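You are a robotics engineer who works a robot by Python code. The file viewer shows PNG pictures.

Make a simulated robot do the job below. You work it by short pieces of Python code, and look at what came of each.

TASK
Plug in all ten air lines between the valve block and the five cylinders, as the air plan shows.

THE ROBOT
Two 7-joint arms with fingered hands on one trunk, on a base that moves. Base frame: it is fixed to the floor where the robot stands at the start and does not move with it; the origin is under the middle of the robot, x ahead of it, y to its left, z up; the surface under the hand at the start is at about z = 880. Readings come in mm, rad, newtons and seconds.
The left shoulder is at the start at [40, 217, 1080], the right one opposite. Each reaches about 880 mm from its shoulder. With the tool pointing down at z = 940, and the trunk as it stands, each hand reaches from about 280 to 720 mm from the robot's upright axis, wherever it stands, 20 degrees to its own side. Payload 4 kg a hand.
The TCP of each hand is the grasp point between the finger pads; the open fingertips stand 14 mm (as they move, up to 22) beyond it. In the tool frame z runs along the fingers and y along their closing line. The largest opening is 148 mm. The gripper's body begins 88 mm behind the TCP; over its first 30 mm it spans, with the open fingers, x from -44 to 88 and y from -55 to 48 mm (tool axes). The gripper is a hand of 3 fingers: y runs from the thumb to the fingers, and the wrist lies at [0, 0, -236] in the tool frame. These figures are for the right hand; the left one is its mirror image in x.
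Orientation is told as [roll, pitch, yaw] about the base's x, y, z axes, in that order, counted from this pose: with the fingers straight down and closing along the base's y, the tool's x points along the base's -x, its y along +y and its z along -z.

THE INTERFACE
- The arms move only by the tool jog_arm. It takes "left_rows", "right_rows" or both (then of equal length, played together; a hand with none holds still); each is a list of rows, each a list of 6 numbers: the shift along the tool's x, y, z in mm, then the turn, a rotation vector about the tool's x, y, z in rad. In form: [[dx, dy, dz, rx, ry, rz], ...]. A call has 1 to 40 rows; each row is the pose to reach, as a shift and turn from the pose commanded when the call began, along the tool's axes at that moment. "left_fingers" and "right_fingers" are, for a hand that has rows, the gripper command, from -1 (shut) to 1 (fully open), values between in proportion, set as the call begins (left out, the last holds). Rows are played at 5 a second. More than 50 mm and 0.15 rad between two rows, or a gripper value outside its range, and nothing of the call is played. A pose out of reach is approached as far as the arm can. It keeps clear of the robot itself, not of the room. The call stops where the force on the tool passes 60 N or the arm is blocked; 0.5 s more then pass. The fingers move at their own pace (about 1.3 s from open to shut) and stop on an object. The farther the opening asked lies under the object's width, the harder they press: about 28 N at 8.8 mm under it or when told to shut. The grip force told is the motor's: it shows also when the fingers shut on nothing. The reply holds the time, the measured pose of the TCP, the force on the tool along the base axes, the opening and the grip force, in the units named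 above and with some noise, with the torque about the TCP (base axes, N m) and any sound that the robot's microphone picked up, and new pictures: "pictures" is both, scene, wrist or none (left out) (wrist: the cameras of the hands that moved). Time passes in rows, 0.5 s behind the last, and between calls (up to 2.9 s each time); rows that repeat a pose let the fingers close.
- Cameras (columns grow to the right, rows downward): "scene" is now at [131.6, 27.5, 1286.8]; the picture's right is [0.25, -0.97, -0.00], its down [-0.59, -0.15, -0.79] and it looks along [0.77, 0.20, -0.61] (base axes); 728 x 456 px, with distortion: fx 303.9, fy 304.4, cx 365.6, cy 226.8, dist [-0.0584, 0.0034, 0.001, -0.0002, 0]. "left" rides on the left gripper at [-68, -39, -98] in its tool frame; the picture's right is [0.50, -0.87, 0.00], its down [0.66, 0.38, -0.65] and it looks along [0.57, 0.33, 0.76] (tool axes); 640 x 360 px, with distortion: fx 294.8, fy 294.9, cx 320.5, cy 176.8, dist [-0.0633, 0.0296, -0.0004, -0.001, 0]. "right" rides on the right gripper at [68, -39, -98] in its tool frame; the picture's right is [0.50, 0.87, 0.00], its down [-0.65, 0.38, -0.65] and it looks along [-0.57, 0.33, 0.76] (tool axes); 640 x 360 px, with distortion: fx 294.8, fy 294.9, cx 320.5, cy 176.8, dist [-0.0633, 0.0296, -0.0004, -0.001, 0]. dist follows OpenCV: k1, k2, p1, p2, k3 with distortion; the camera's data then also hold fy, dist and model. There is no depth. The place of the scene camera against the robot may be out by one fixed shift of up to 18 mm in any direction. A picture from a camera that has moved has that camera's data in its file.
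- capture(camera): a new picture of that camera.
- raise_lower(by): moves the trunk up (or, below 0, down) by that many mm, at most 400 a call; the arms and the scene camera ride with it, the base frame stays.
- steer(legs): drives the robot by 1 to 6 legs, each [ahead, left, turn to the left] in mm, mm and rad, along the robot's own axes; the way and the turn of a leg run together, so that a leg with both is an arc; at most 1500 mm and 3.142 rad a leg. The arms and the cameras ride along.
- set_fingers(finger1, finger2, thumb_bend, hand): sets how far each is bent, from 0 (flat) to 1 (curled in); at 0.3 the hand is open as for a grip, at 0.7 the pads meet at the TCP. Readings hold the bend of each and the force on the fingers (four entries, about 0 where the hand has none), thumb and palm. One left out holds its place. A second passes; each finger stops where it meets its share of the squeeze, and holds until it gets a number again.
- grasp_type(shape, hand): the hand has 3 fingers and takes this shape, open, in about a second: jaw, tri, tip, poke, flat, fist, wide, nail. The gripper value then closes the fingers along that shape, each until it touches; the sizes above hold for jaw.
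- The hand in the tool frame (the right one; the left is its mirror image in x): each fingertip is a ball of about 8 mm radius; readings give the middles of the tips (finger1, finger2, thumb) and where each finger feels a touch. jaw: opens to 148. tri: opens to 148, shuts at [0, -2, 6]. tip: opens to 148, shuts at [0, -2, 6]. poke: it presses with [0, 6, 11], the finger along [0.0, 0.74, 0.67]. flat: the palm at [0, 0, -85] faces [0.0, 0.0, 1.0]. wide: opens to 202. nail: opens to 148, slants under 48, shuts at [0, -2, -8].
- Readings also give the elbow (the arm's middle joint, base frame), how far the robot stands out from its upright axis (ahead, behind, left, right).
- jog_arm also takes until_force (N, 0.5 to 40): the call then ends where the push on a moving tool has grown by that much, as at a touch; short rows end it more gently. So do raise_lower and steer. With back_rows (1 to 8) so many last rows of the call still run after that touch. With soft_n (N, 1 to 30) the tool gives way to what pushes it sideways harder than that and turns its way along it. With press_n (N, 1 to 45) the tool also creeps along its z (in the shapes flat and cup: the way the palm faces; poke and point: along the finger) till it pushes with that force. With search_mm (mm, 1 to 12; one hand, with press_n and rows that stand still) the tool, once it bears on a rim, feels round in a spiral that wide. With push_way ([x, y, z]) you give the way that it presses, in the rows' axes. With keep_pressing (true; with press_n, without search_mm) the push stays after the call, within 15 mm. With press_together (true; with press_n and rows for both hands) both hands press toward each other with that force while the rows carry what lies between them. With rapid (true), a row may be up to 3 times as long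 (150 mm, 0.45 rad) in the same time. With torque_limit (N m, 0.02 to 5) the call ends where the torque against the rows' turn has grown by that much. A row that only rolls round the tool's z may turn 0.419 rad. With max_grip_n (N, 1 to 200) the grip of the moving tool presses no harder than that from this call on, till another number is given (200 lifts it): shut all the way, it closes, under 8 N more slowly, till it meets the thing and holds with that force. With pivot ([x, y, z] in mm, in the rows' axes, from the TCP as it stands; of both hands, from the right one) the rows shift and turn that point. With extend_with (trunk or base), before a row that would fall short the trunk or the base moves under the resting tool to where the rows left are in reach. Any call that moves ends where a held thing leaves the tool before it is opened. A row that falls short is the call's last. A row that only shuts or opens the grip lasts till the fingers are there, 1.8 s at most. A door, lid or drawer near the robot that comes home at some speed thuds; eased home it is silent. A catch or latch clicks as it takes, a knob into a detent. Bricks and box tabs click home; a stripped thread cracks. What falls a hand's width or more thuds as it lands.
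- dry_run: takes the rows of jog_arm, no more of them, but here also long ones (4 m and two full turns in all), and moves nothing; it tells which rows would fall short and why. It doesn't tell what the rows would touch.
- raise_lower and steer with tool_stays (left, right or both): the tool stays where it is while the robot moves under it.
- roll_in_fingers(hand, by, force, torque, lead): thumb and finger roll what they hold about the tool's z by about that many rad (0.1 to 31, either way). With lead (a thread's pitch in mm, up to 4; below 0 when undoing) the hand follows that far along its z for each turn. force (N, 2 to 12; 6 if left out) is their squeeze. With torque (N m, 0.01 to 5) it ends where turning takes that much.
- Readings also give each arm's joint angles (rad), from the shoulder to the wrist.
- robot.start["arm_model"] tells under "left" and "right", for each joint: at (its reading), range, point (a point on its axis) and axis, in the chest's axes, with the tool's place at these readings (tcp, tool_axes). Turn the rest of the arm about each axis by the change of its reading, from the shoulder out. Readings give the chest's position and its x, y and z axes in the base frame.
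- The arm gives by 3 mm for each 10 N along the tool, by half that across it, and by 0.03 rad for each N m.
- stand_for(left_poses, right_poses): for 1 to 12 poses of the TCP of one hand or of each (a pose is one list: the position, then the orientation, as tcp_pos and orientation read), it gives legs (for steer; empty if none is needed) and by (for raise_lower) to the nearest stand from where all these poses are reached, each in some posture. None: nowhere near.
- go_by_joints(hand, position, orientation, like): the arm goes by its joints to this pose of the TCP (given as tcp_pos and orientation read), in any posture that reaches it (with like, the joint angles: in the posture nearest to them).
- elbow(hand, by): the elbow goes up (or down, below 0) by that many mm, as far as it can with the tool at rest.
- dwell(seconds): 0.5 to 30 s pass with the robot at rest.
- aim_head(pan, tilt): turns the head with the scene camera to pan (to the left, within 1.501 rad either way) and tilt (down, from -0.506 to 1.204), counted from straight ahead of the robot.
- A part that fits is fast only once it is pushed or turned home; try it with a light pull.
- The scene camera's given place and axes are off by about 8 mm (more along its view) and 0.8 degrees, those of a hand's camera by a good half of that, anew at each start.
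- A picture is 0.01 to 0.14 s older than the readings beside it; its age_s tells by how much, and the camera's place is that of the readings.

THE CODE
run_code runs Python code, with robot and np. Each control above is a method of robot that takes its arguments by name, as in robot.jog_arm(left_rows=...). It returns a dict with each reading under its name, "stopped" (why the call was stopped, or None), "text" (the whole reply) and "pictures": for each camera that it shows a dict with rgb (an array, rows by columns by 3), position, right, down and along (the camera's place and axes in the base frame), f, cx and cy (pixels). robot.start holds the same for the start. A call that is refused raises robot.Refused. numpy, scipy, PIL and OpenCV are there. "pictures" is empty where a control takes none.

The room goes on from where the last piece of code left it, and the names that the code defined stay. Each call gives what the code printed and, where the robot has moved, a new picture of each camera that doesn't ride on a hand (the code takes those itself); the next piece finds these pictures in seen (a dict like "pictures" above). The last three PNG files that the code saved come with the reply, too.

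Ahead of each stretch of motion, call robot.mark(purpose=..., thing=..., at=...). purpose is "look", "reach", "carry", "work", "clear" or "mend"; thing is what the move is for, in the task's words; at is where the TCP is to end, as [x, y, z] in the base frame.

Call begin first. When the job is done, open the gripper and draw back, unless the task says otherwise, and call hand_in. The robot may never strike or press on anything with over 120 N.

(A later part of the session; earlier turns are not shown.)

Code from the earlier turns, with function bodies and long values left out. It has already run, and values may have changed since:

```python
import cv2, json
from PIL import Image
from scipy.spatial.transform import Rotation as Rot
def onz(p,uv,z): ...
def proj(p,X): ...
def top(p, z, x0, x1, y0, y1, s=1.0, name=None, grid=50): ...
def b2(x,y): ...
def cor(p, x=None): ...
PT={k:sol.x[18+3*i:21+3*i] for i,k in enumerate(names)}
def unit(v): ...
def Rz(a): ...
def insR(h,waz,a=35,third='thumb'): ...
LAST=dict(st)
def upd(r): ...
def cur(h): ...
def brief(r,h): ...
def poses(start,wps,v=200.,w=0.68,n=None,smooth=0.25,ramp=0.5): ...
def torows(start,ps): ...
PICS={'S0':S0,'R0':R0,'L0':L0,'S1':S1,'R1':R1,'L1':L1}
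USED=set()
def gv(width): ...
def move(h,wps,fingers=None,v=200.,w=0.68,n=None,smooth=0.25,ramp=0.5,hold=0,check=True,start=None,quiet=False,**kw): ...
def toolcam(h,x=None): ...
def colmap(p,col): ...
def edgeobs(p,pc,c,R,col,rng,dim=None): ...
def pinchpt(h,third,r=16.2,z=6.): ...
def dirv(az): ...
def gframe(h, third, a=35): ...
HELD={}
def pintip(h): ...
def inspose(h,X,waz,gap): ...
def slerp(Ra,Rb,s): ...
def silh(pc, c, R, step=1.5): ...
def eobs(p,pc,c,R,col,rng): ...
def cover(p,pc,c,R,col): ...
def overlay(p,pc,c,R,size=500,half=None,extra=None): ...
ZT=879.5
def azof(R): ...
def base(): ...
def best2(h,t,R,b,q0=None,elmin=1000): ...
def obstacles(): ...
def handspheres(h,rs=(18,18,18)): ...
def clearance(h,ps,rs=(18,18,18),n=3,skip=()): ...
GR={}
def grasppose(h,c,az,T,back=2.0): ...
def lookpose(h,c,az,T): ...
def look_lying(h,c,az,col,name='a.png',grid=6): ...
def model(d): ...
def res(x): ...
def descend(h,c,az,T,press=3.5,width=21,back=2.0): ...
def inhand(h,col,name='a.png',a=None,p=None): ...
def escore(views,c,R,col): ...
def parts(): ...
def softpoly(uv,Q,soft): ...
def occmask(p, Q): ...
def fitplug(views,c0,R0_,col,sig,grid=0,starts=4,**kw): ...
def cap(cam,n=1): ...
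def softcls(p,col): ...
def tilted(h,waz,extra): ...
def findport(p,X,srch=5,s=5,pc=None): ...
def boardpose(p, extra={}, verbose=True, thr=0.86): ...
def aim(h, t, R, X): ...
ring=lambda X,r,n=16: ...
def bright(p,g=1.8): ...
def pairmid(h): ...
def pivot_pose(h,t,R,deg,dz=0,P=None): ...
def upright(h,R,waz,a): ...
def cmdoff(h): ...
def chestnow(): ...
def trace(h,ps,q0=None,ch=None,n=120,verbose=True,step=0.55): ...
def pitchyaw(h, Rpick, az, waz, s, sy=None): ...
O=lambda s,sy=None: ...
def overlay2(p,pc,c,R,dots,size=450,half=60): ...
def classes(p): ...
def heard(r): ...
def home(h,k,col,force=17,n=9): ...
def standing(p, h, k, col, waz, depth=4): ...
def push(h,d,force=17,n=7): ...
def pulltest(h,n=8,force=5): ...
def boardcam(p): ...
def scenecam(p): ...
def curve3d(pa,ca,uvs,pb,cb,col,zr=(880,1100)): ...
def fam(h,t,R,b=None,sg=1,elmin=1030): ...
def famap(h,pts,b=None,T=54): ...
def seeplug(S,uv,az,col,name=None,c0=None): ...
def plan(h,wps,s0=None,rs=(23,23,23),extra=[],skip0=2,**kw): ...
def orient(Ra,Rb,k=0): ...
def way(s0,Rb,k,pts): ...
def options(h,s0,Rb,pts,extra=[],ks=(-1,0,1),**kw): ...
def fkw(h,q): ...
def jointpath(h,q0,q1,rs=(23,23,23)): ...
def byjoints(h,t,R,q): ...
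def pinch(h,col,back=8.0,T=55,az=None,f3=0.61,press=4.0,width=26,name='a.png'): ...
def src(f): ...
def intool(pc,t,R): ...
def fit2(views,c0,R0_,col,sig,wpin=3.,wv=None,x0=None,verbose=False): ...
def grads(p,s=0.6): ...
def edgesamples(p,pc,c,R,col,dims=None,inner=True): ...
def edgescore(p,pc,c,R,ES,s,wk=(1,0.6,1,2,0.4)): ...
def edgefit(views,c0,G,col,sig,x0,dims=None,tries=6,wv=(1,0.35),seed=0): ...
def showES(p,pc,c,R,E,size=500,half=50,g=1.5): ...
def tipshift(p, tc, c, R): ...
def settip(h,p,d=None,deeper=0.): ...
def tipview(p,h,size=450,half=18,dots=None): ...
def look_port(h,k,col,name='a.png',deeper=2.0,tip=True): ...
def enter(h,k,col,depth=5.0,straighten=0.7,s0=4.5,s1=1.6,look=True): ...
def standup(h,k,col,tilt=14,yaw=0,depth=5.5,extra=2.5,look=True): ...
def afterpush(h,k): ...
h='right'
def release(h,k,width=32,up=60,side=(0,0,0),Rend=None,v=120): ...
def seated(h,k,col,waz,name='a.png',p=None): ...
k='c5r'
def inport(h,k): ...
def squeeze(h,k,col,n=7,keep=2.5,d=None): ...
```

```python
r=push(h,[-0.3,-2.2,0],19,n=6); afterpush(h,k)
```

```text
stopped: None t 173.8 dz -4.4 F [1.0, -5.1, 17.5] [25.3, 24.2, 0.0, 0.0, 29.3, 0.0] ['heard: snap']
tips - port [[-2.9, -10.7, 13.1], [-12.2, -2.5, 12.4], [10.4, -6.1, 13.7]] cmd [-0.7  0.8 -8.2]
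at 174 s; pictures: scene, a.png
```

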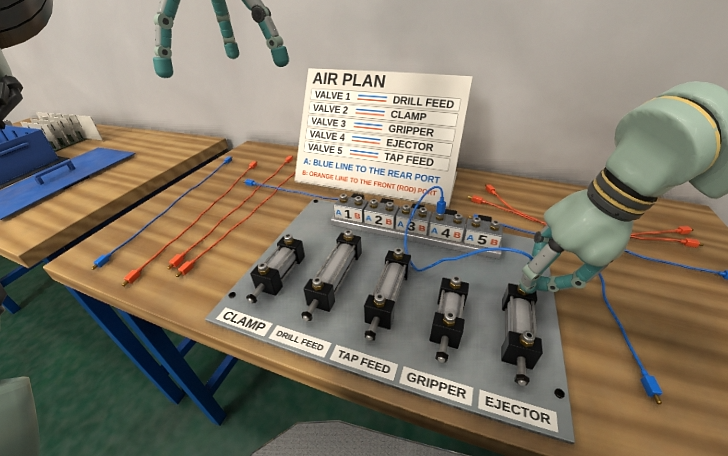

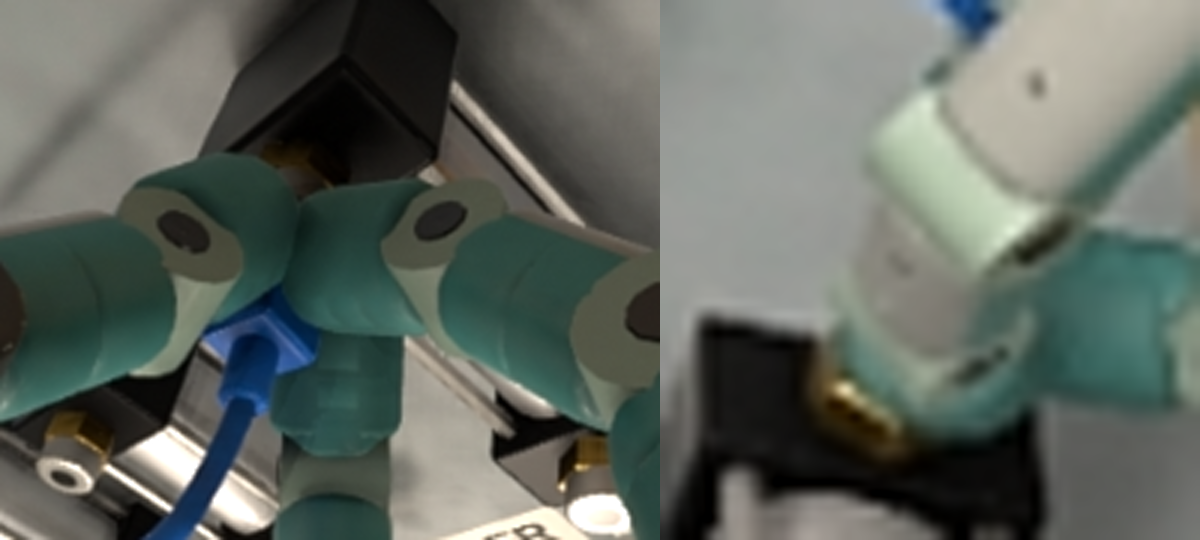

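```python
USED.add('c5r')
robot.mark(purpose='clear',thing='blue air line in the rear port of the ejector',at=[588,-58,1025])
r=release(h,k,up=65,side=(-4,-18,0)); seated(h,k,'blue',-111); print(r['text'])
```

```text
stopped: None t 175.8 F [-0.1, 0.0, 0.1] [0.1, 0.1, 0.0, 0.0, 0.0, 0.0] []
gap under the plug [-0.2 -0.2  2.3] {'x': [-2.31, -0.13, 0.26, 0.0, -0.01, 0.03], 'n': '', 'rms': 120.3}
clock: 175.8
left_tcp_pos: [647.3, 425.4, 1231.4]
left_orientation: [0.0, 0.002, 0.001]
left_ft_force: [0.3, 0.8, -1.0]
left_wrist_torque: [0.03, -0.03, 0.01]
left_grip_width: 147.9
left_gripper_force: 0.1
left_shape: jaw
left_bend: [0.3, 0.3, 0.3]
left_finger forces: [0.0, 0.1, 0.0, 0.0, 0.1, 0.1]
left_fingertips: [[-70.9, 40.6, 6.0], [70.4, 40.4, 5.7], [0.0, -82.6, 5.5]]
left_joint angles: [2.463, 0.377, -2.386, 0.661, -1.874, 2.641, -2.555]
left_elbow: [393.5, 430.6, 1336.2]
right_tcp_pos: [587.5, -57.2, 1025.3]
right_orientation: [-0.13, -0.212, 1.746]
right_ft_force: [-0.1, 0.0, 0.1]
right_wrist_torque: [-0.02, 0.0, 0.01]
right_grip_width: 31.6
right_gripper_force: 0.1
right_shape: jaw
right_bend: [0.61, 0.62, 0.62]
right_finger forces: [0.1, 0.1, 0.0, 0.0, 0.0, 0.0]
right_fingertips: [[20.6, 11.7, 6.4], [-19.9, 11.6, 5.6], [0.2, -23.5, 5.5]]
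right_joint angles: [1.887, 0.75, -1.433, 1.862, -1.866, 1.934, 0.386]
right_elbow: [434.7, -342.2, 1172.2]
right joints allow a turn about the tool's z of: [3.142, -3.316]
trunk travel left (down, up): [-250.0, 255.0]
robot x, y, heading: [121.0, 99.9, -0.002]
stands out: [622.0, 276.0, 406.0, 512.0]
chest position: [122.8, 100.1, 1079.3]
chest axes: [[1.0, 0.0016, -0.0045], [-0.0016, 1.0, 0.0], [0.0045, 0.0, 1.0]]
head pan, tilt: [0.25, 0.651]
at 176 s; pictures: scene, a.png
```

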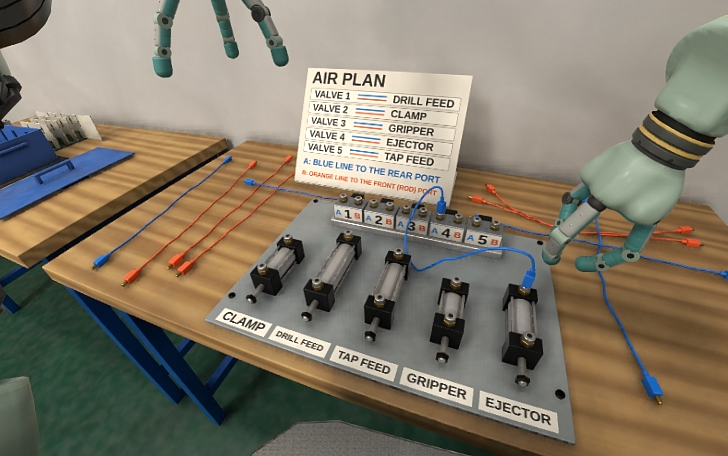

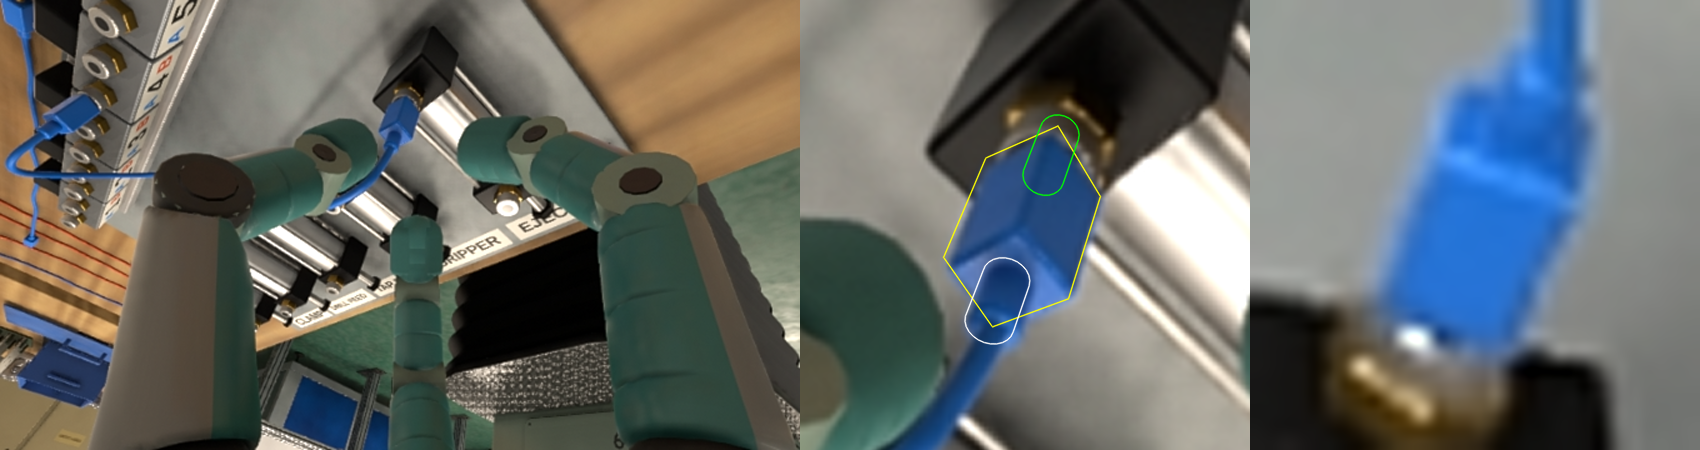

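```python
pr=cap('right',5); S=cap('scene',6); pl=cap('left',5)
Image.fromarray(np.vstack([cv2.resize(bright(pr,1.6)['rgb'],None,fx=2,fy=2,interpolation=cv2.INTER_CUBIC),cv2.resize(bright(pl,1.1)['rgb'],None,fx=2,fy=2,interpolation=cv2.INTER_CUBIC)])).save('a.png')
pc=scenecam(S); print(pc['position'])
for uv in ((262,452),(300,424),(340,421),(400,428),(440,442),(460,455)):
    print(uv,[ (onz(pc,uv,z)-[121,100,0]).round().tolist() for z in (300,800,900,1000,1100)])
print(robot.start['text'])
```

```text
[ 244.66394163  117.08758041 1285.54064378]
(262, 452) [[302.0, 383.0, 300.0], [211.0, 197.0, 800.0], [193.0, 160.0, 900.0], [175.0, 123.0, 1000.0], [157.0, 86.0, 1100.0]]
(300, 424) [[397.0, 309.0, 300.0], [259.0, 161.0, 800.0], [231.0, 131.0, 900.0], [203.0, 102.0, 1000.0], [175.0, 72.0, 1100.0]]
(340, 421) [[436.0, 198.0, 300.0], [277.0, 106.0, 800.0], [246.0, 88.0, 900.0], [214.0, 69.0, 1000.0], [182.0, 51.0, 1100.0]]
(400, 428) [[461.0, 23.0, 300.0], [290.0, 20.0, 800.0], [255.0, 19.0, 900.0], [221.0, 19.0, 1000.0], [187.0, 18.0, 1100.0]]
(440, 442) [[451.0, -92.0, 300.0], [285.0, -37.0, 800.0], [252.0, -26.0, 900.0], [219.0, -15.0, 1000.0], [185.0, -4.0, 1100.0]]
(460, 455) [[432.0, -148.0, 300.0], [275.0, -64.0, 800.0], [244.0, -48.0, 900.0], [213.0, -31.0, 1000.0], [182.0, -14.0, 1100.0]]
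clock: 0.0
left_tcp_pos: [527.6, 325.8, 1230.2]
left_orientation: [0.0, 0.0, -0.001]
left_ft_force: [0.9, 0.4, 0.5]
left_wrist_torque: [0.01, 0.01, -0.02]
left_grip_width: 147.9
left_gripper_force: 0.1
left_shape: jaw
left_bend: [0.3, 0.3, 0.3]
left_finger forces: [0.1, 0.0, 0.0, 0.0, 0.0, 0.0]
left_fingertips: [[-70.9, 40.6, 6.0], [70.4, 40.4, 5.7], [0.0, -82.6, 5.5]]
left_joint angles: [2.463, 0.375, -2.391, 0.66, -1.868, 2.637, -2.555]
left_elbow: [276.3, 332.2, 1338.7]
right_tcp_pos: [366.8, -110.7, 1150.2]
right_orientation: [0.0, 0.002, -0.001]
right_ft_force: [0.9, -0.6, 0.3]
right_wrist_torque: [0.02, 0.03, 0.04]
right_grip_width: 148.2
right_gripper_force: 0.1
right_shape: jaw
right_bend: [0.3, 0.3, 0.3]
right_finger forces: [0.0, 0.0, 0.1, 0.0, 0.1, 0.1]
right_fingertips: [[70.9, 41.7, 6.3], [-71.2, 41.3, 5.9], [-1.0, -81.8, 5.8]]
right_joint angles: [2.161, 0.485, -1.318, 1.775, -1.897, 2.499, 2.07]
right_elbow: [313.4, -359.1, 1270.8]
trunk travel left (down, up): [-250.0, 256.0]
robot x, y, heading: [0.7, 2.5, -0.003]
stands out: [622.0, 276.0, 407.0, 429.0]
chest position: [4.9, 1.4, 1080.8]
chest axes: [[1.0, 0.0, -0.0043], [0.0, 1.0, -0.0004], [0.0043, 0.0004, 1.0]]
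head pan, tilt: [0.25, 0.651]
at 176 s; pictures: a.png
```

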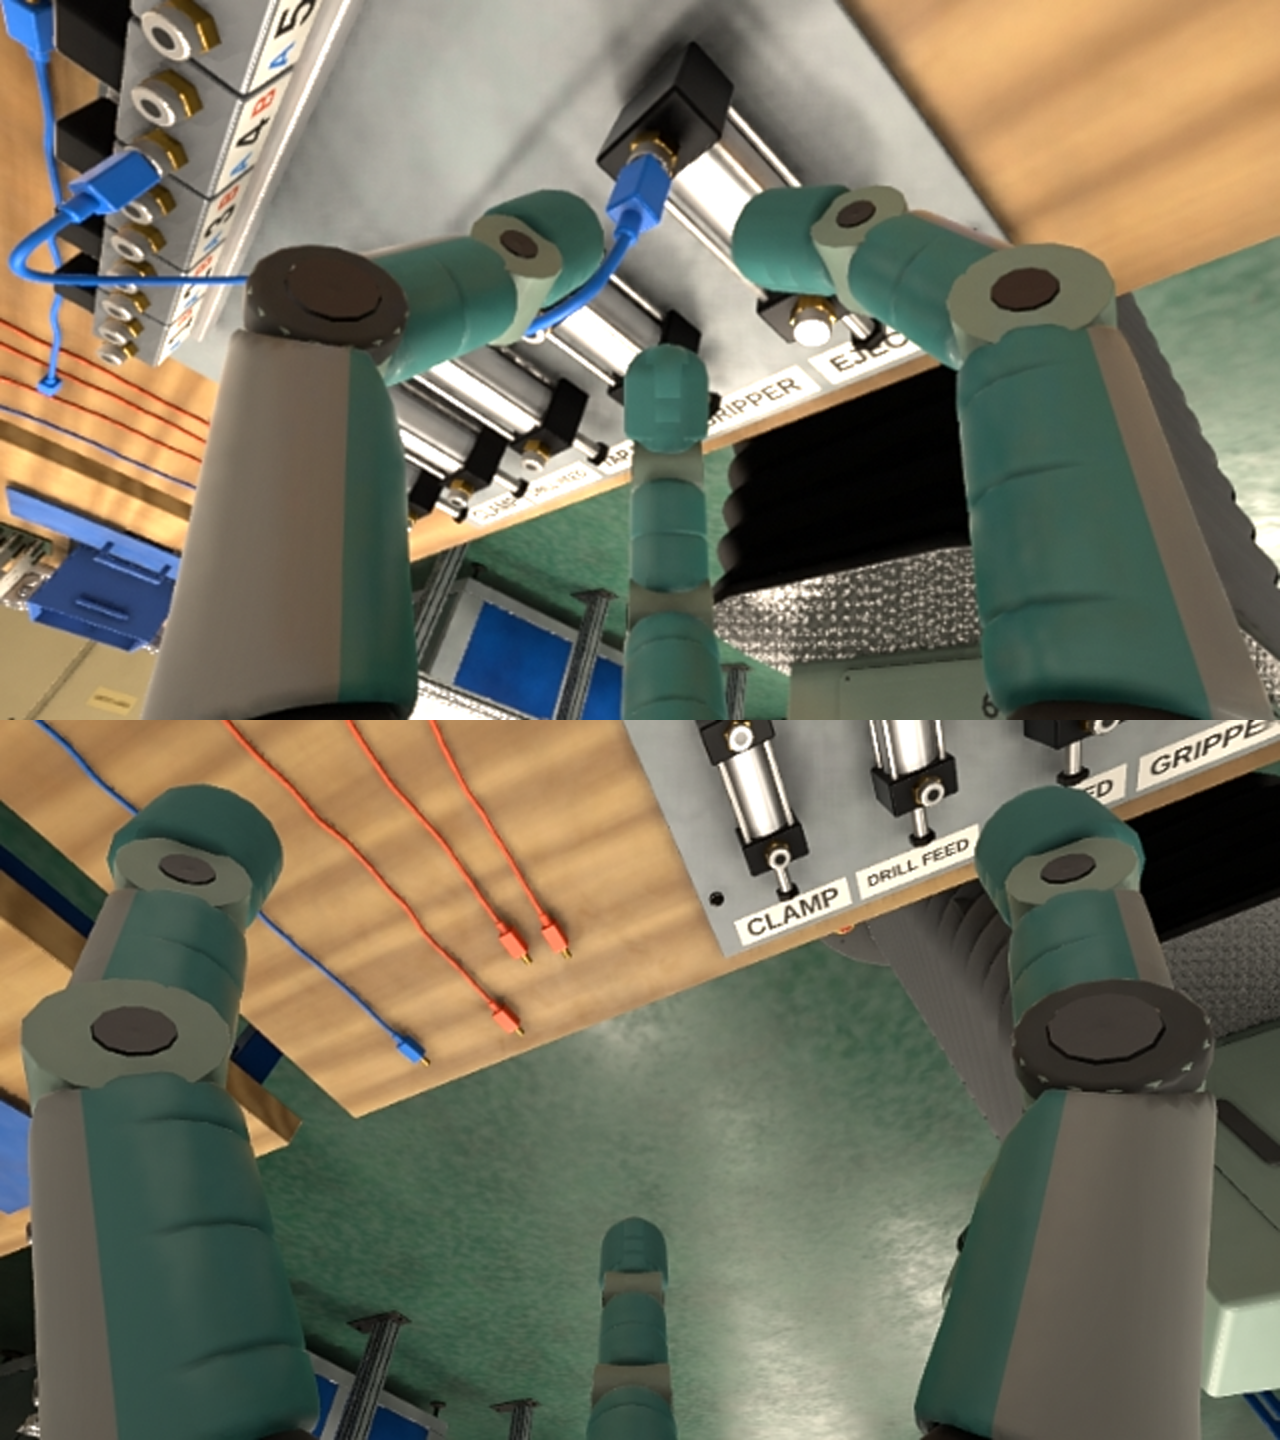

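```python
pcr=cor(pr); pcl=cor(pl)
for z in (750,800,850,880,910):
    a=np.array([onz(pc,uv,z) for uv in ((262,452),(285,434),(300,424),(340,421),(400,428),(440,442),(460,455))])[:,:2]-[121,100]
    b=np.array([onz(pcr,uv,z) for uv in ((358,297),(390,290),(420,283),(485,273),(620,325))])[:,:2]-[121,100]
    c=np.array([onz(pcl,uv,z) for uv in ((585,104),(636,87))])[:,:2]-[121,100]
    print(z,'scene',a.round().astype(int).tolist(),'\n    right',b.round().astype(int).tolist(),'left',c.round().astype(int).tolist())
```

```text
750 scene [[220, 216], [253, 193], [272, 176], [293, 115], [307, 20], [302, -42], [291, -73]] 
    right [[-127, 502], [-128, 366], [-127, 258], [-150, 89], [-536, -42]] left [[43, -82], [34, -175]]
800 scene [[211, 197], [241, 177], [259, 161], [277, 106], [290, 20], [285, -37], [275, -64]] 
    right [[-39, 401], [-40, 283], [-40, 191], [-59, 45], [-392, -68]] left [[90, -50], [83, -135]]
850 scene [[202, 179], [229, 160], [245, 146], [262, 97], [273, 20], [269, -31], [260, -56]] 
    right [[49, 299], [48, 201], [48, 123], [31, 0], [-248, -94]] left [[138, -19], [131, -95]]
880 scene [[197, 168], [221, 150], [236, 137], [252, 92], [262, 20], [259, -28], [250, -51]] 
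    right [[101, 239], [100, 151], [101, 82], [86, -26], [-161, -110]] left [[166, 0], [160, -72]]
910 scene [[192, 156], [214, 140], [228, 129], [243, 86], [252, 19], [249, -25], [241, -46]] 
    right [[154, 178], [153, 102], [153, 41], [140, -53], [-75, -126]] left [[195, 19], [189, -48]]
at 176 s; pictures: none, as the robot has not moved
```

```python
S=cap('scene',8); pc=scenecam(S)
top(dict(pc,rgb=bright(S,1.1)['rgb']),ZT+4,430,1060,-520,150,1.3,'a.png')
PL={}
for nm,uv,az,col in (('L8n',(654,388),177,'blue'),('O1r',(685,229),-70,'orange'),('O2r',(693,243),-85,'orange'),('O1l',(491,188),25,'orange'),('O2l',(480,200),75,'orange')):
    print(nm,end=' '); PL[nm]=seeplug(S,uv,az,col)
PL['L6r']=(np.array([760.7,-448,885.]),-100.); PL['L8f']=(np.array([968,-240,885.]),-8.)
def okpose(h,t,R,b):
    a=fam(h,t,R,b,1)[0]; c=fam(h,t,R,b,-1)[0]; return '%4.1f/%4.1f'%(a,c)
for b in ((121,100,0,0),(118,60,0.15,0),(118,60,0.3,0),(113,0,0.3,0),(118,60,0.45,0),(113,0,0.45,0)):
    print(b)
    print('  ',' '.join('%s %s'%(n,okpose(h,*grasppose(h,c,a,54),b)) for n,(c,a) in PL.items()).replace('-1.0','  - '))
    print('  ',' '.join('%s %s %s'%(k,okpose(h,PT[k]+[0,0,35],insR(h,w,35,'f1'),b)[:4],okpose(h,PT[k]+[0,0,20],insR(h,w,14,'f1'),b)[:4]) for k,w in (('v3A',-135),('v4B',-137),('v5B',-130),('c4r',-110),('c3r',-120),('c3f',-110),('c5f',-110),('c5f',-80))).replace('-1.0','  - '))
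```

```text
L8n plug [ 501.2 -197.1  885.5] az -175.8 115.2
O1r plug [ 900.8 -432.4  885.5] az -70.9 58.0
O2r plug [ 854.2 -423.   885.5] az -94.7 71.6
O1l plug [978.5 -13.7 885.5] az 26.2 43.4
O2l plug [916.7  19.6 885.5] az 74.4 48.8
(121, 100, 0, 0)
   L8n  0.3/  -  O1r   - /  -  O2r   - /  -  O1l   - /  -  O2l   - /  -  L6r   - /  -  L8f  0.7/ 0.7
   v3A  0.6  0.3 v4B  0.9  0.6 v5B  0.9  0.8 c4r  0.5  0.7 c3r  0.7  0.6 c3f  0.4  0.6 c5f  0.2  0.3 c5f  0.4  0.4
(118, 60, 0.15, 0)
   L8n  0.4/  -  O1r   - /  -  O2r   - /  -  O1l  0.7/ 0.7 O2l   - /  -  L6r  0.3/ 0.6 L8f  0.5/ 0.8
   v3A  0.7  0.5 v4B  0.8  0.8 v5B  0.8  0.9 c4r  0.4  0.6 c3r  0.6  0.6 c3f  0.3  0.6 c5f  0.0  0.2 c5f  0.3  0.3
(118, 60, 0.3, 0)
   L8n  0.4/  -  O1r  0.4/  -  O2r   - /  -  O1l  0.9/ 1.0 O2l   - /  -  L6r  0.2/ 0.5 L8f  0.4/ 0.7
   v3A  0.8  0.7 v4B  0.7  0.9 v5B  0.7  0.9 c4r  0.3  0.5 c3r  0.5  0.8 c3f  0.2  0.5 c5f   -   0.1 c5f  0.2  0.2
(113, 0, 0.3, 0)
   L8n  0.5/  -  O1r  0.3/  -  O2r   - /  -  O1l  0.8/ 0.9 O2l   - /  -  L6r  0.2/ 0.4 L8f  0.4/ 0.6
   v3A  0.8  0.5 v4B  0.8  0.8 v5B  0.7  0.9 c4r  0.3  0.6 c3r  0.6  0.7 c3f  0.4  0.6 c5f   -   0.2 c5f  0.2  0.3
(118, 60, 0.45, 0)
   L8n  0.3/  -  O1r  0.3/ 0.0 O2r  0.3/ 0.3 O1l  0.7/ 1.2 O2l  0.5/ 0.4 L6r  0.1/ 0.4 L8f  0.3/ 0.7
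   v3A  0.8  0.8 v4B  0.6  0.8 v5B  0.5  0.8 c4r  0.1  0.3 c3r  0.4  0.6 c3f  0.1  0.4 c5f   -    -  c5f  0.1  0.1
(113, 0, 0.45, 0)
   L8n  0.5/  -  O1r  0.3/ 0.1 O2r  0.3/ 0.4 O1l  0.7/ 1.1 O2l  0.4/ 0.4 L6r  0.1/ 0.4 L8f  0.3/ 0.5
   v3A  0.8  0.8 v4B  0.7  0.9 v5B  0.6  0.9 c4r  0.2  0.5 c3r  0.5  0.8 c3f  0.3  0.5 c5f   -   0.1 c5f  0.1  0.1
at 176 s; pictures: a.png
```

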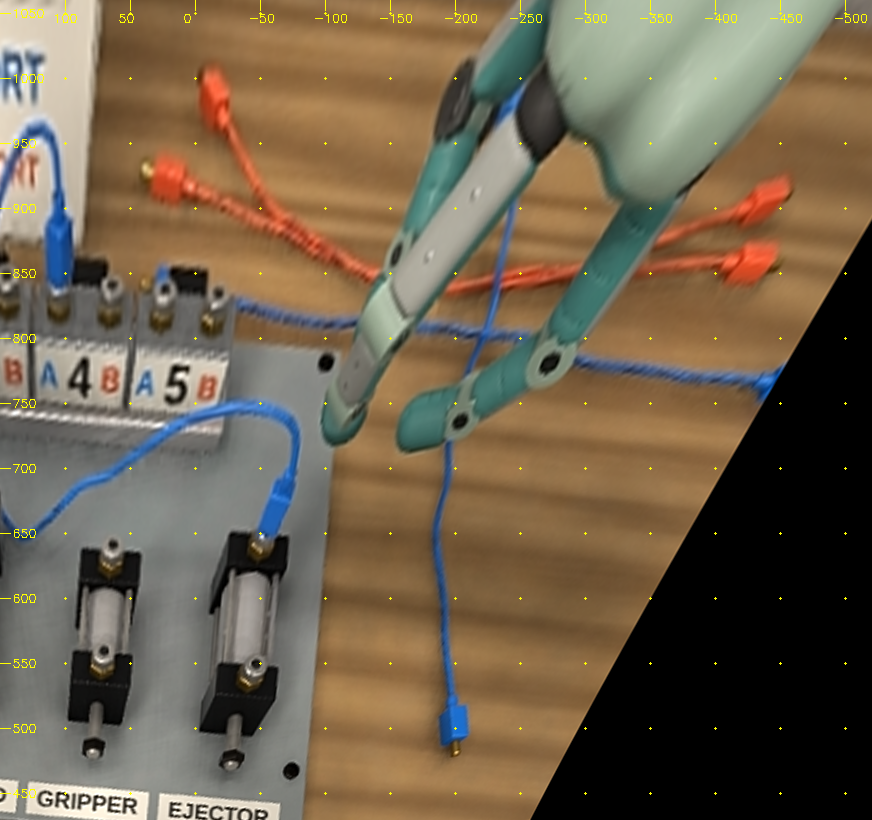

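```python
def basenow(): return np.array(LAST['robot x, y, heading'],float)
def ride(pose,b0,b1):
    # a pose that rides with the base from b0 to b1
    Q=Rz(b1[2]-b0[2]); return np.r_[b1[:2],0]+Q@(pose[0]-np.r_[b0[:2],0]),Q@pose[1]
def leg(b0,b1):
    # one arc from b0 to b1: the way is along the robot's own axes as they turn
    a=b1[2]-b0[2]; d=(Rz(-b0[2])@np.r_[np.array(b1[:2])-b0[:2],0])[:2]
    if abs(a)>1e-3: M=np.array([[np.sin(a),np.cos(a)-1],[1-np.cos(a),np.sin(a)]])/a; d=np.linalg.solve(M,d)
    return [round(float(d[0]),1),round(float(d[1]),1),round(float(a),3)]
b0=basenow(); b1=np.array([113,10,0.28]); print(leg(b0,b1))
c6,az6=PL['L6r']; tl,Rl=lookpose(h,c6,az6,52); pre=ride((tl+[-10,25,55],Rl),b1,b0); print(pre[0].round())
s0=cur(h); pts=[((590,-200,1040),0.3),(pre[0],1.0)]
options(h,s0,pre[1],pts); ps=plan(h,way(s0,pre[1],0,pts),v=230)
print(fam(h,*grasppose(h,c6,az6,52),(113,10,0.28,0)),fam(h,*grasppose(h,c6,az6,52),(113,10,0.28,0),-1))
```

```text
[-20.4, -88.2, 0.282]
[ 622. -475.  971.]
k 0 twist 0.1 rows 14 cost 0.38 end [ 2.   0.7 -2.4  1.1 -2.6  2.3 -0.7] elbow [ 434. -335. 1183.] min margin 0.17 (j3) elbow z options 1170..1194
rows 12 [(72.9, 'table', 'th', 9), (89.3, 'plug c5r', 'f2', 0), (111.0, 'cyl5', 'f2', 0)]
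cost 0.45 end [ 2.   0.7 -2.4  1.1 -2.6  2.3 -0.7] elbow [ 434. -335. 1183.] min margin 0.17 (j3) elbow z options 1170..1194
every row is in reach
(0.2545185743244889, array([ 1.82883293,  0.77326368, -2.31111143,  1.05067317, -2.60706406,  2.1768885 , -0.6351318 ])) (0.4979022130067805, array([ 1.72154163,  0.82535074, -2.0454902 ,  1.05067317,  1.99880297, -2.36443779, -2.17269471]))
at 176 s; pictures: scene
```

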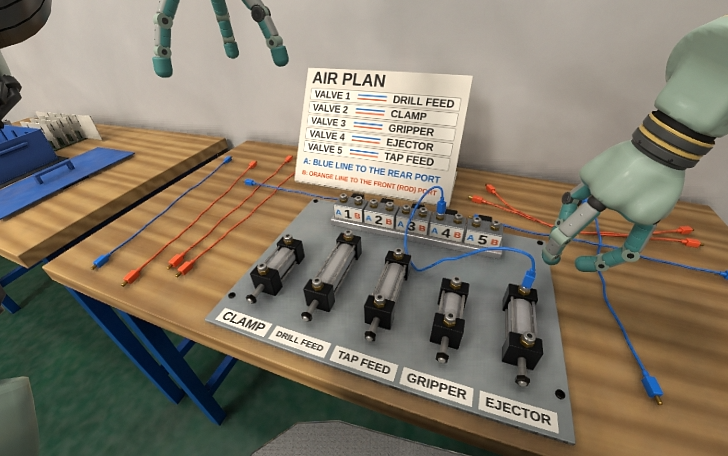

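```python
robot.mark(purpose='reach',thing='right plug of the next blue air line',at=(tl+[-10,25,55]).round().tolist())
r=move(h,way(s0,pre[1],0,pts),fingers=gv(30),v=230,quiet=True); print(r['stopped'],r['right_joint angles'],r['right_elbow'])
r=upd(robot.steer(legs=[leg(basenow(),b1)])); brief(r,h); print(r['robot x, y, heading'])
r=upd(robot.aim_head(pan=-0.33,tilt=0.68)); print(r['clock'])
S=cap('scene',8); Image.fromarray(cv2.resize(S['rgb'],None,fx=2,fy=2,interpolation=cv2.INTER_CUBIC)).save('s.png'); print(proj(cor(S),c6))
```

```text
None [2.075, 0.658, -2.557, 1.152, -2.402, 2.224, -0.632] [432.7, -327.4, 1202.6]
stopped: None | t 180.5 | chest [116.5, 10.5, 1080.7]
tcp_pos [756.0, -399.4, 970.8]; orientation [0.573, 0.745, 2.154]; ft_force [-0.3, -0.2, -0.8]; wrist_torque [-0.03, 0.0, -0.03]; grip_width 30.7; gripper_force 0.0; bend [0.62, 0.62, 0.62]; finger forces [0.0, 0.1, 0.0, 0.0, 0.0, 0.1]; fingertips [[20.0, 11.4, 5.8], [-20.6, 10.6, 5.6], [0.5, -22.3, 6.5]]; joint angles [2.075, 0.658, -2.555, 1.154, -2.402, 2.224, -0.628]; elbow [534.2, -312.0, 1202.9]
[114.9, 9.3, 0.288]
181.9
[560.4004762  208.10356084]
at 182 s; pictures: scene, s.png
```

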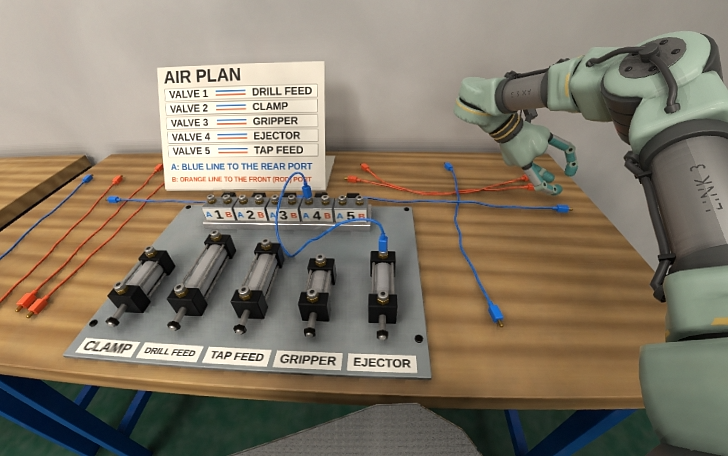

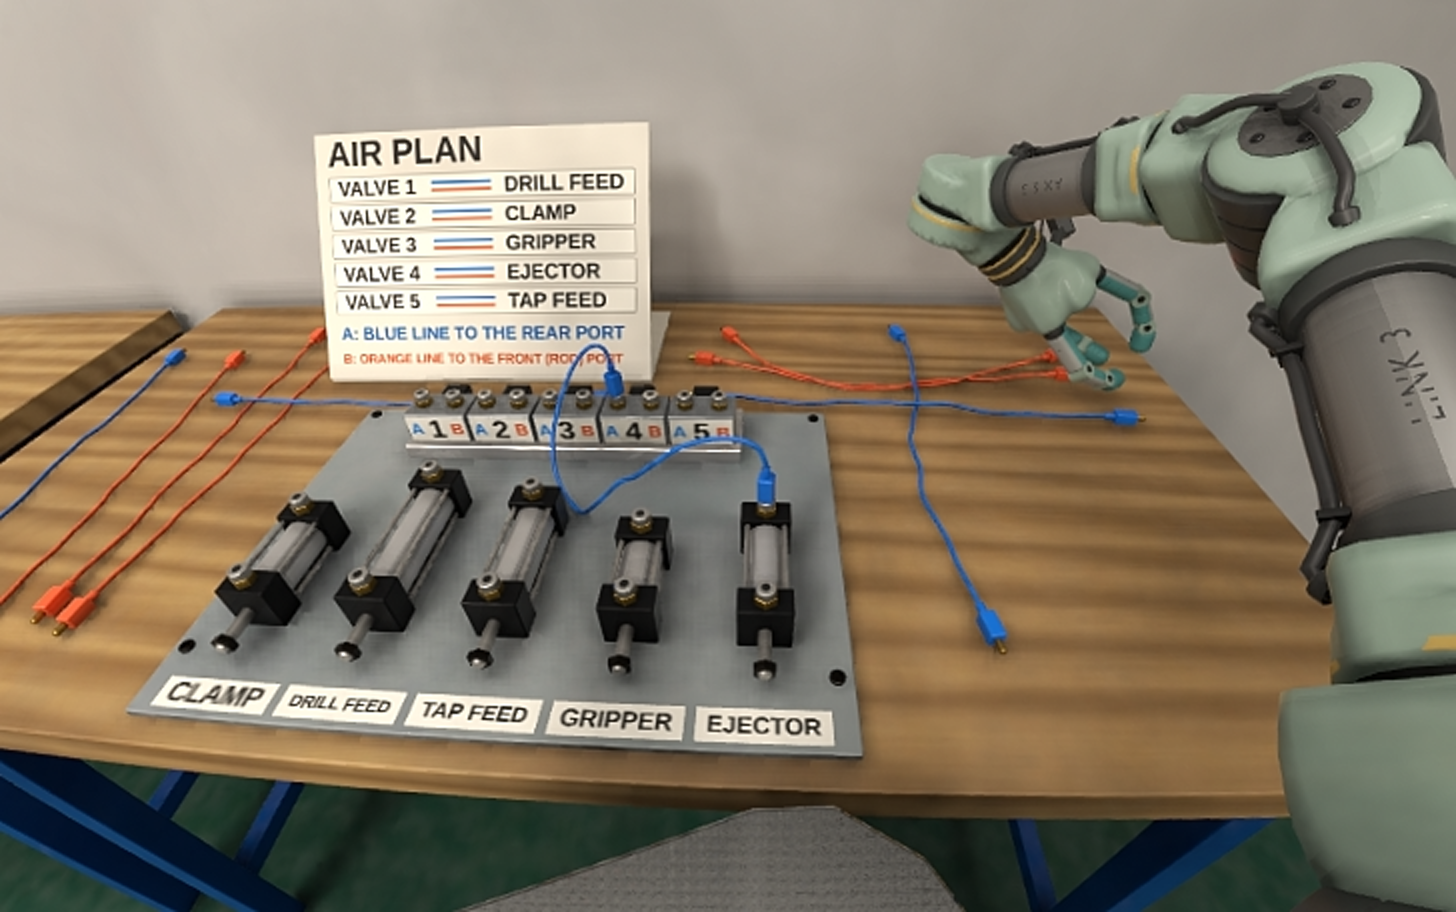

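```python
PICS['S20']=S; pc=scenecam(S); print((pc['position']-cor(S)['position']).round(1))
print([ (Rz(-0.288)@(onz(pc,uv,z)-[114.9,9.3,0])).round().tolist() for z in (800,955) for uv in ((235,452),(378,404),(418,404),(464,432))])
c6,az6=seeplug(S,(562,208),-100,'blue'); tl,Rl=lookpose(h,c6,az6,52)
robot.mark(purpose='reach',thing='right plug of the next blue air line',at=tl.round().tolist())
r=move(h,[(tl,Rl)],v=130,quiet=True); print(r['right_joint angles']); look_lying(h,c6,az6,'blue')
```

```text
[0.5 1.3 0.5]
[[282.0, 102.0, 800.0], [279.0, -104.0, 800.0], [259.0, -160.0, 800.0], [204.0, -204.0, 800.0], [228.0, 57.0, 955.0], [226.0, -83.0, 955.0], [213.0, -121.0, 955.0], [175.0, -151.0, 955.0]]
plug [ 760.9 -448.2  885.5] az -103.5 57.2
[1.904, 0.688, -2.463, 1.0, -2.438, 2.173, -0.614]
plug [ 761.  -449.2  885.7] az -97.6 {'x': [1.0, 0.33, 0.3, 0.0, 0.0, 0.1], 'n': '', 'rms': 168.2}
at 184 s; pictures: scene, a.png
```

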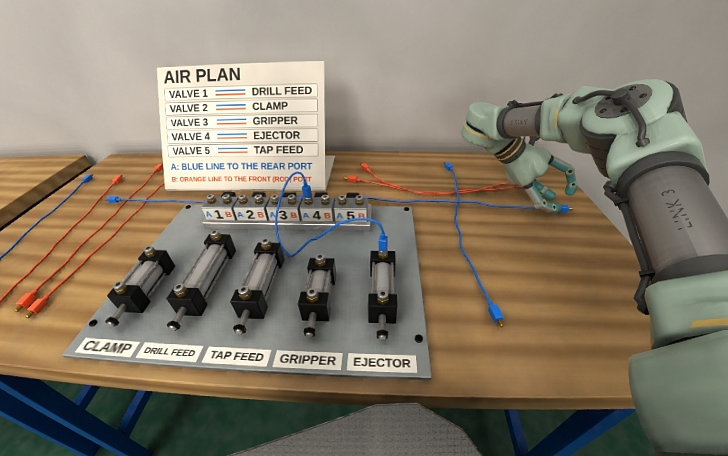

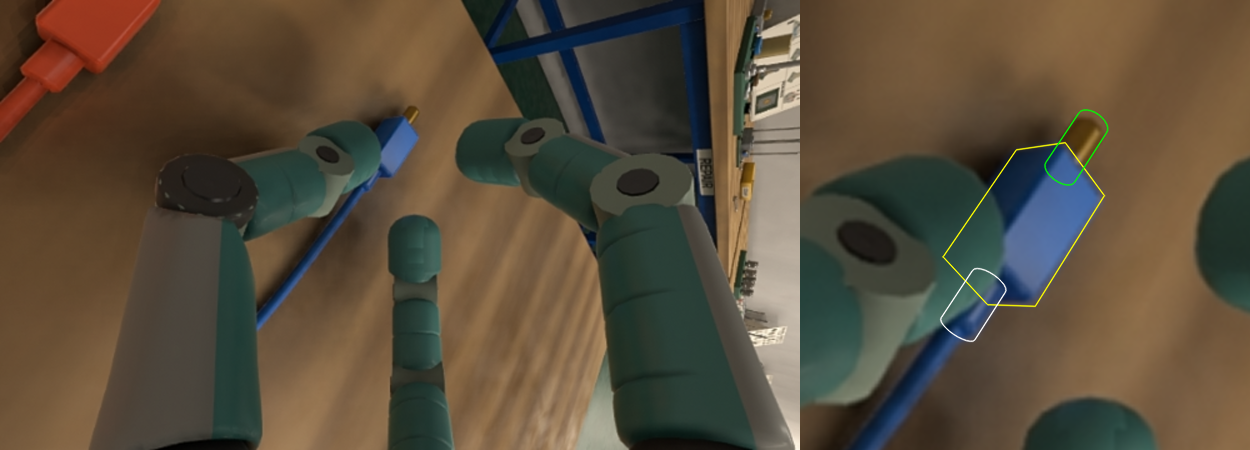

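```python
robot.mark(purpose='reach',thing='right plug of the next blue air line',at=grasppose(h,GR[h]['c'],GR[h]['az'],52,8)[0].round().tolist())
_=pinch(h,'blue',back=8,T=52,press=3.3)
```

```text
down None F [1.5, -0.8, 6.2] [0.1, 0.8, 0.1, 0.1, 4.9, 0.1] tip heights [8.9 9. ] [None, [-25.5, 8.7, 11.4], [-4.7, -22.2, 15.6]]
shut F [-0.2, 0.1, 0.4] [0.0, 6.4, 0.0, 0.1, 6.5, 0.0] [[21.6, 12.2, 5.6], [-13.3, 9.9, 5.6], [-0.6, -10.1, 5.8]]
pinch in plug frame [-6.  -0.7  0.3] turn [-0.02 -0.   -0.  ] third [13.   2.6 24.7] pair gap 23.7 pin [ 9.1  8.4 29.2]  185.4
at 187 s; pictures: scene, a.png
```

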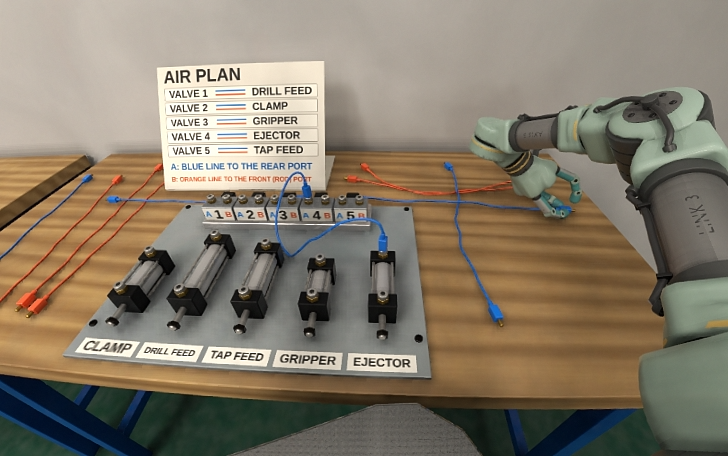

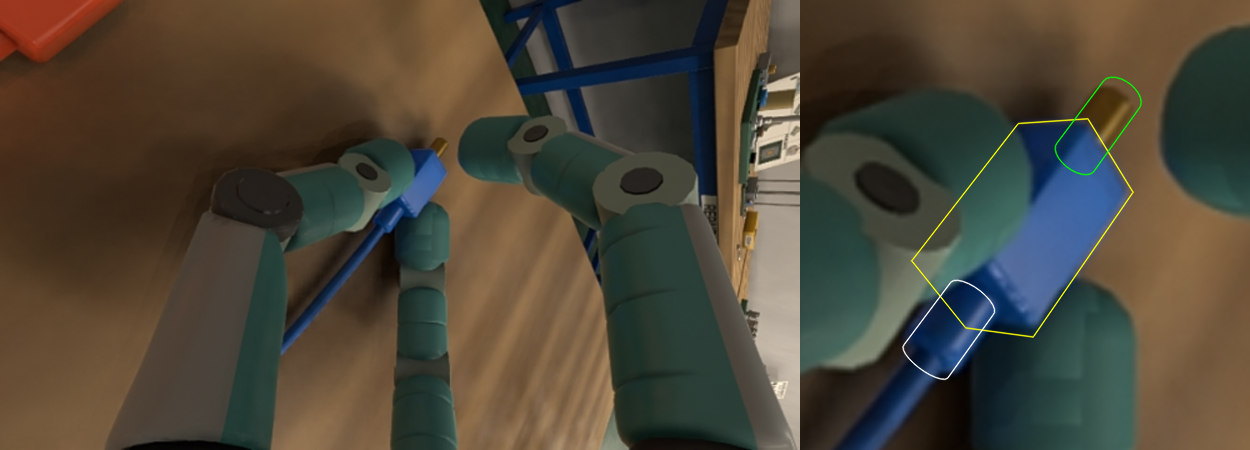

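```python
k='c4r'; s0=cur(h)
for waz in (-90,-100,-110,-120,-135,-150):
    ti,Ri=inspose(h,PT[k],waz,-5); print(waz,clearance(h,[(ti,Ri)],(24,12,12),4,skip=('port c4r',)),fam(h,ti,Ri)[0].round(2),fam(h,PT[k]+[0,0,20],insR(h,waz,14,'f1'))[0].round(2))
ti,Ri=inspose(h,PT[k],-105,11)
pts=[(s0[0]+[-3,0,35],0.0),((735,-430,1040),0.3),((715,-380,1200),0.75),((705,-315,1275),0.95),((690,-150,1185),1.0),((660,30,1060),1.0),((620,70,1022),1.0),(ti+[6,0,14],1.0),(ti,1.0)]
ps=plan(h,way(s0,Ri,0,pts),rs=(24,12,12),v=200,skip0=3)
```

```text
-90 [(4.1, 'plug c5r', 'f1', 0), (11.5, 'cyl4', 'f1', 0), (29.2, 'cyl5', 'f1', 0), (51.4, 'port c4f', 'f2', 0)] 0.46 0.65
-100 [(11.6, 'cyl4', 'f1', 0), (12.3, 'plug c5r', 'f1', 0), (29.2, 'cyl5', 'f1', 0), (51.1, 'port c4f', 'f2', 0)] 0.36 0.61
-110 [(11.5, 'cyl4', 'f1', 0), (25.0, 'plug c5r', 'f1', 0), (29.4, 'cyl5', 'f1', 0), (43.8, 'port c5f', 'f1', 0)] 0.28 0.58
-120 [(11.4, 'cyl4', 'f1', 0), (30.2, 'cyl5', 'f1', 0), (35.6, 'plug c5r', 'camera', 0), (36.4, 'port c5f', 'f1', 0)] 0.21 0.56
-135 [(11.4, 'cyl4', 'f1', 0), (33.8, 'cyl5', 'f1', 0), (34.2, 'port c5f', 'f1', 0), (37.9, 'port c4f', 'f1', 0)] 0.15 0.54
-150 [(11.4, 'cyl4', 'f1', 0), (26.4, 'port c4f', 'f1', 0), (41.7, 'cyl5', 'f1', 0), (43.5, 'port c5f', 'f1', 0)] 0.14 0.54
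rows 27 [(18.6, 'port c4r', 'f1', 23), (19.7, 'plug c5r', 'f1', 22), (27.5, 'cyl4', 'f1', 23)]
cost 2.03 end [ 1.7  0.8 -1.5  2.2 -1.9  1.3  1.1] elbow [ 535. -354. 1129.] min margin 0.01 (j6) elbow z options 939..1321
every row is in reach
at 187 s; pictures: scene
```

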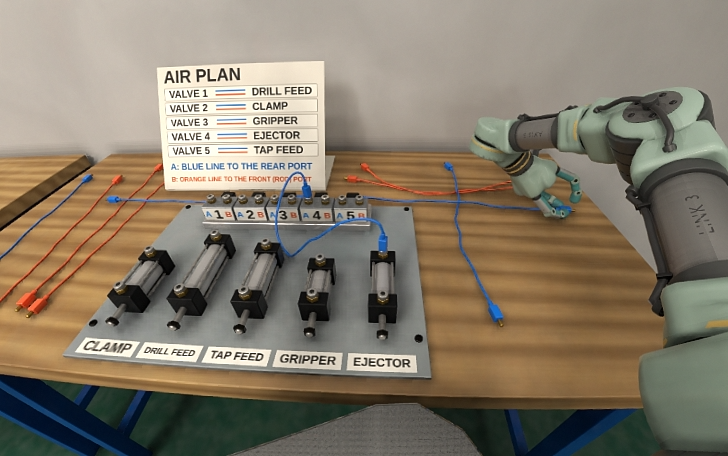

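```python
def wayR(s0,wps):
    # waypoints with their own orientation, cut into small turns
    out=[]; p0,Ra=s0
    for p,Rb in wps:
        f=orient(Ra,Rb,0); n=max(int(np.ceil(Rot.from_matrix(Rb@Ra.T).magnitude()/0.5)),1); p=np.array(p,float)
        out+=[(p0+(p-p0)*i/n,f(i/n)) for i in range(1,n+1)]; p0,Ra=p,Rb
    return out
def showtrace(h,ps,every=2):
    o=trace(h,ps)
    if o is not None:
        for i in range(0,len(ps),every): print(i,ps[i][0].round(),o[0][i].round(2),o[1][i].round())
Rp=s0[1]; az=GR[h]['az']
for wz,ex in ((-105,0),(-125,0),(-125,15),(-140,10)):
    Ra=tilted(h,wz,ex); print(wz,ex,np.degrees(np.arccos(-Ra[2,2])).round(),end=' ')
    w1=wayR(s0,[(s0[0]+[-3,0,35],Rp),((735,-435,1000),pitchyaw(h,Rp,az,wz,0.45)),((720,-400,1130),pitchyaw(h,Rp,az,wz,0.85)),((705,-320,1265),Ra)])
    trace(h,poses(s0,w1))
showtrace(h,poses(s0,w1))
```

```text
-105 0 38.0 cost 0.34 end [ 2.5  0.7 -2.3  0.3 -1.8  2.8 -1.4] elbow [ 459. -356. 1292.] min margin 0.04 (j6) elbow z options 1290..1294
-125 0 38.0 cost 0.16 end [ 2.5  1.  -1.7  0.9 -2.   2.4 -0.4] elbow [ 425. -433. 1249.] min margin 0.17 (j3) elbow z options 1221..1303
-125 15 53.0 cost 0.28 end [ 2.4  1.2 -1.6  1.1 -1.7  2.  -0.1] elbow [ 405. -475. 1201.] min margin 0.17 (j3) elbow z options 1156..1257
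-140 10 48.0 cost 0.28 end [ 2.3  1.2 -1.3  1.3 -2.1  2.1  0.2] elbow [ 413. -472. 1194.] min margin 0.17 (j3) elbow z options 1159..1246
cost 0.28 end [ 2.3  1.2 -1.3  1.3 -2.1  2.1  0.2] elbow [ 413. -472. 1194.] min margin 0.17 (j3) elbow z options 1159..1246
0 [ 760. -445.  904.] [ 1.9   0.78 -2.4   1.11 -2.52  2.11 -0.58] [ 536. -346. 1147.]
2 [ 752. -442.  948.] [ 2.02  0.85 -2.32  1.12 -2.49  2.19 -0.66] [ 516. -371. 1173.]
4 [ 744. -439.  973.] [ 2.08  0.93 -2.19  1.07 -2.43  2.25 -0.7 ] [ 498. -395. 1180.]
6 [ 737. -434.  999.] [ 2.13  1.   -2.08  1.   -2.38  2.31 -0.73] [ 482. -413. 1183.]
8 [ 731. -425. 1039.] [ 2.21  1.07 -1.97  1.   -2.32  2.34 -0.66] [ 459. -435. 1189.]
10 [ 725. -412. 1086.] [ 2.28  1.14 -1.84  1.04 -2.27  2.34 -0.52] [ 437. -455. 1189.]
12 [ 719. -391. 1142.] [ 2.3   1.2  -1.65  1.11 -2.21  2.32 -0.32] [ 421. -470. 1185.]
14 [ 711. -354. 1207.] [ 2.32  1.21 -1.48  1.21 -2.12  2.22 -0.05] [ 413. -474. 1188.]
16 [ 706. -324. 1259.] [ 2.31  1.2  -1.35  1.29 -2.08  2.12  0.17] [ 414. -472. 1192.]
at 187 s; pictures: none, as the robot has not moved
```

```python
wz=-127; Ra=tilted(h,wz,3)
w1=wayR(s0,[(s0[0]+[-3,0,35],Rp),((735,-438,1020),pitchyaw(h,Rp,az,wz,0.35)),((720,-405,1150),pitchyaw(h,Rp,az,wz,0.8)),((705,-330,1262),Ra)])
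robot.mark(purpose='carry',thing='blue air line, out from behind the valve block and on to the rear port of the gripper',at=[705,-330,1262])
r=move(h,w1,v=200); _=inhand(h,'blue')
```

```text
stopped: None | t 190.4 | chest [116.0, 7.7, 1079.5]
tcp_pos [703.4, -326.8, 1261.1]; orientation [-0.412, -0.604, 1.563]; ft_force [-0.5, 1.1, -0.6]; wrist_torque [-0.02, 0.01, -0.02]; grip_width 15.6; gripper_force 6.6; bend [0.61, 0.66, 0.68]; finger forces [0.0, 6.5, 0.1, 0.0, 6.5, 0.1]; fingertips [[21.6, 12.2, 5.6], [-13.3, 9.9, 5.6], [-0.6, -10.1, 5.8]]; joint angles [2.573, 1.079, -1.81, 1.005, -1.859, 2.211, -0.244]; elbow [405.1, -451.3, 1246.9]
  * right_touch: [-, [-10.1, 5.8, 6.0], [-2.4, -4.4, 6.2]]
  * right joints allow a turn about the tool's z of: [3.316, -2.793]
pinch in plug frame [-7.1 -0.5  0.9] turn [-0.06 -0.02 -0.02] third [12.4  2.  25. ] pair gap 23.7 pin [ 9.3  9.4 30.1]  186.2
at 191 s; pictures: scene, a.png
```

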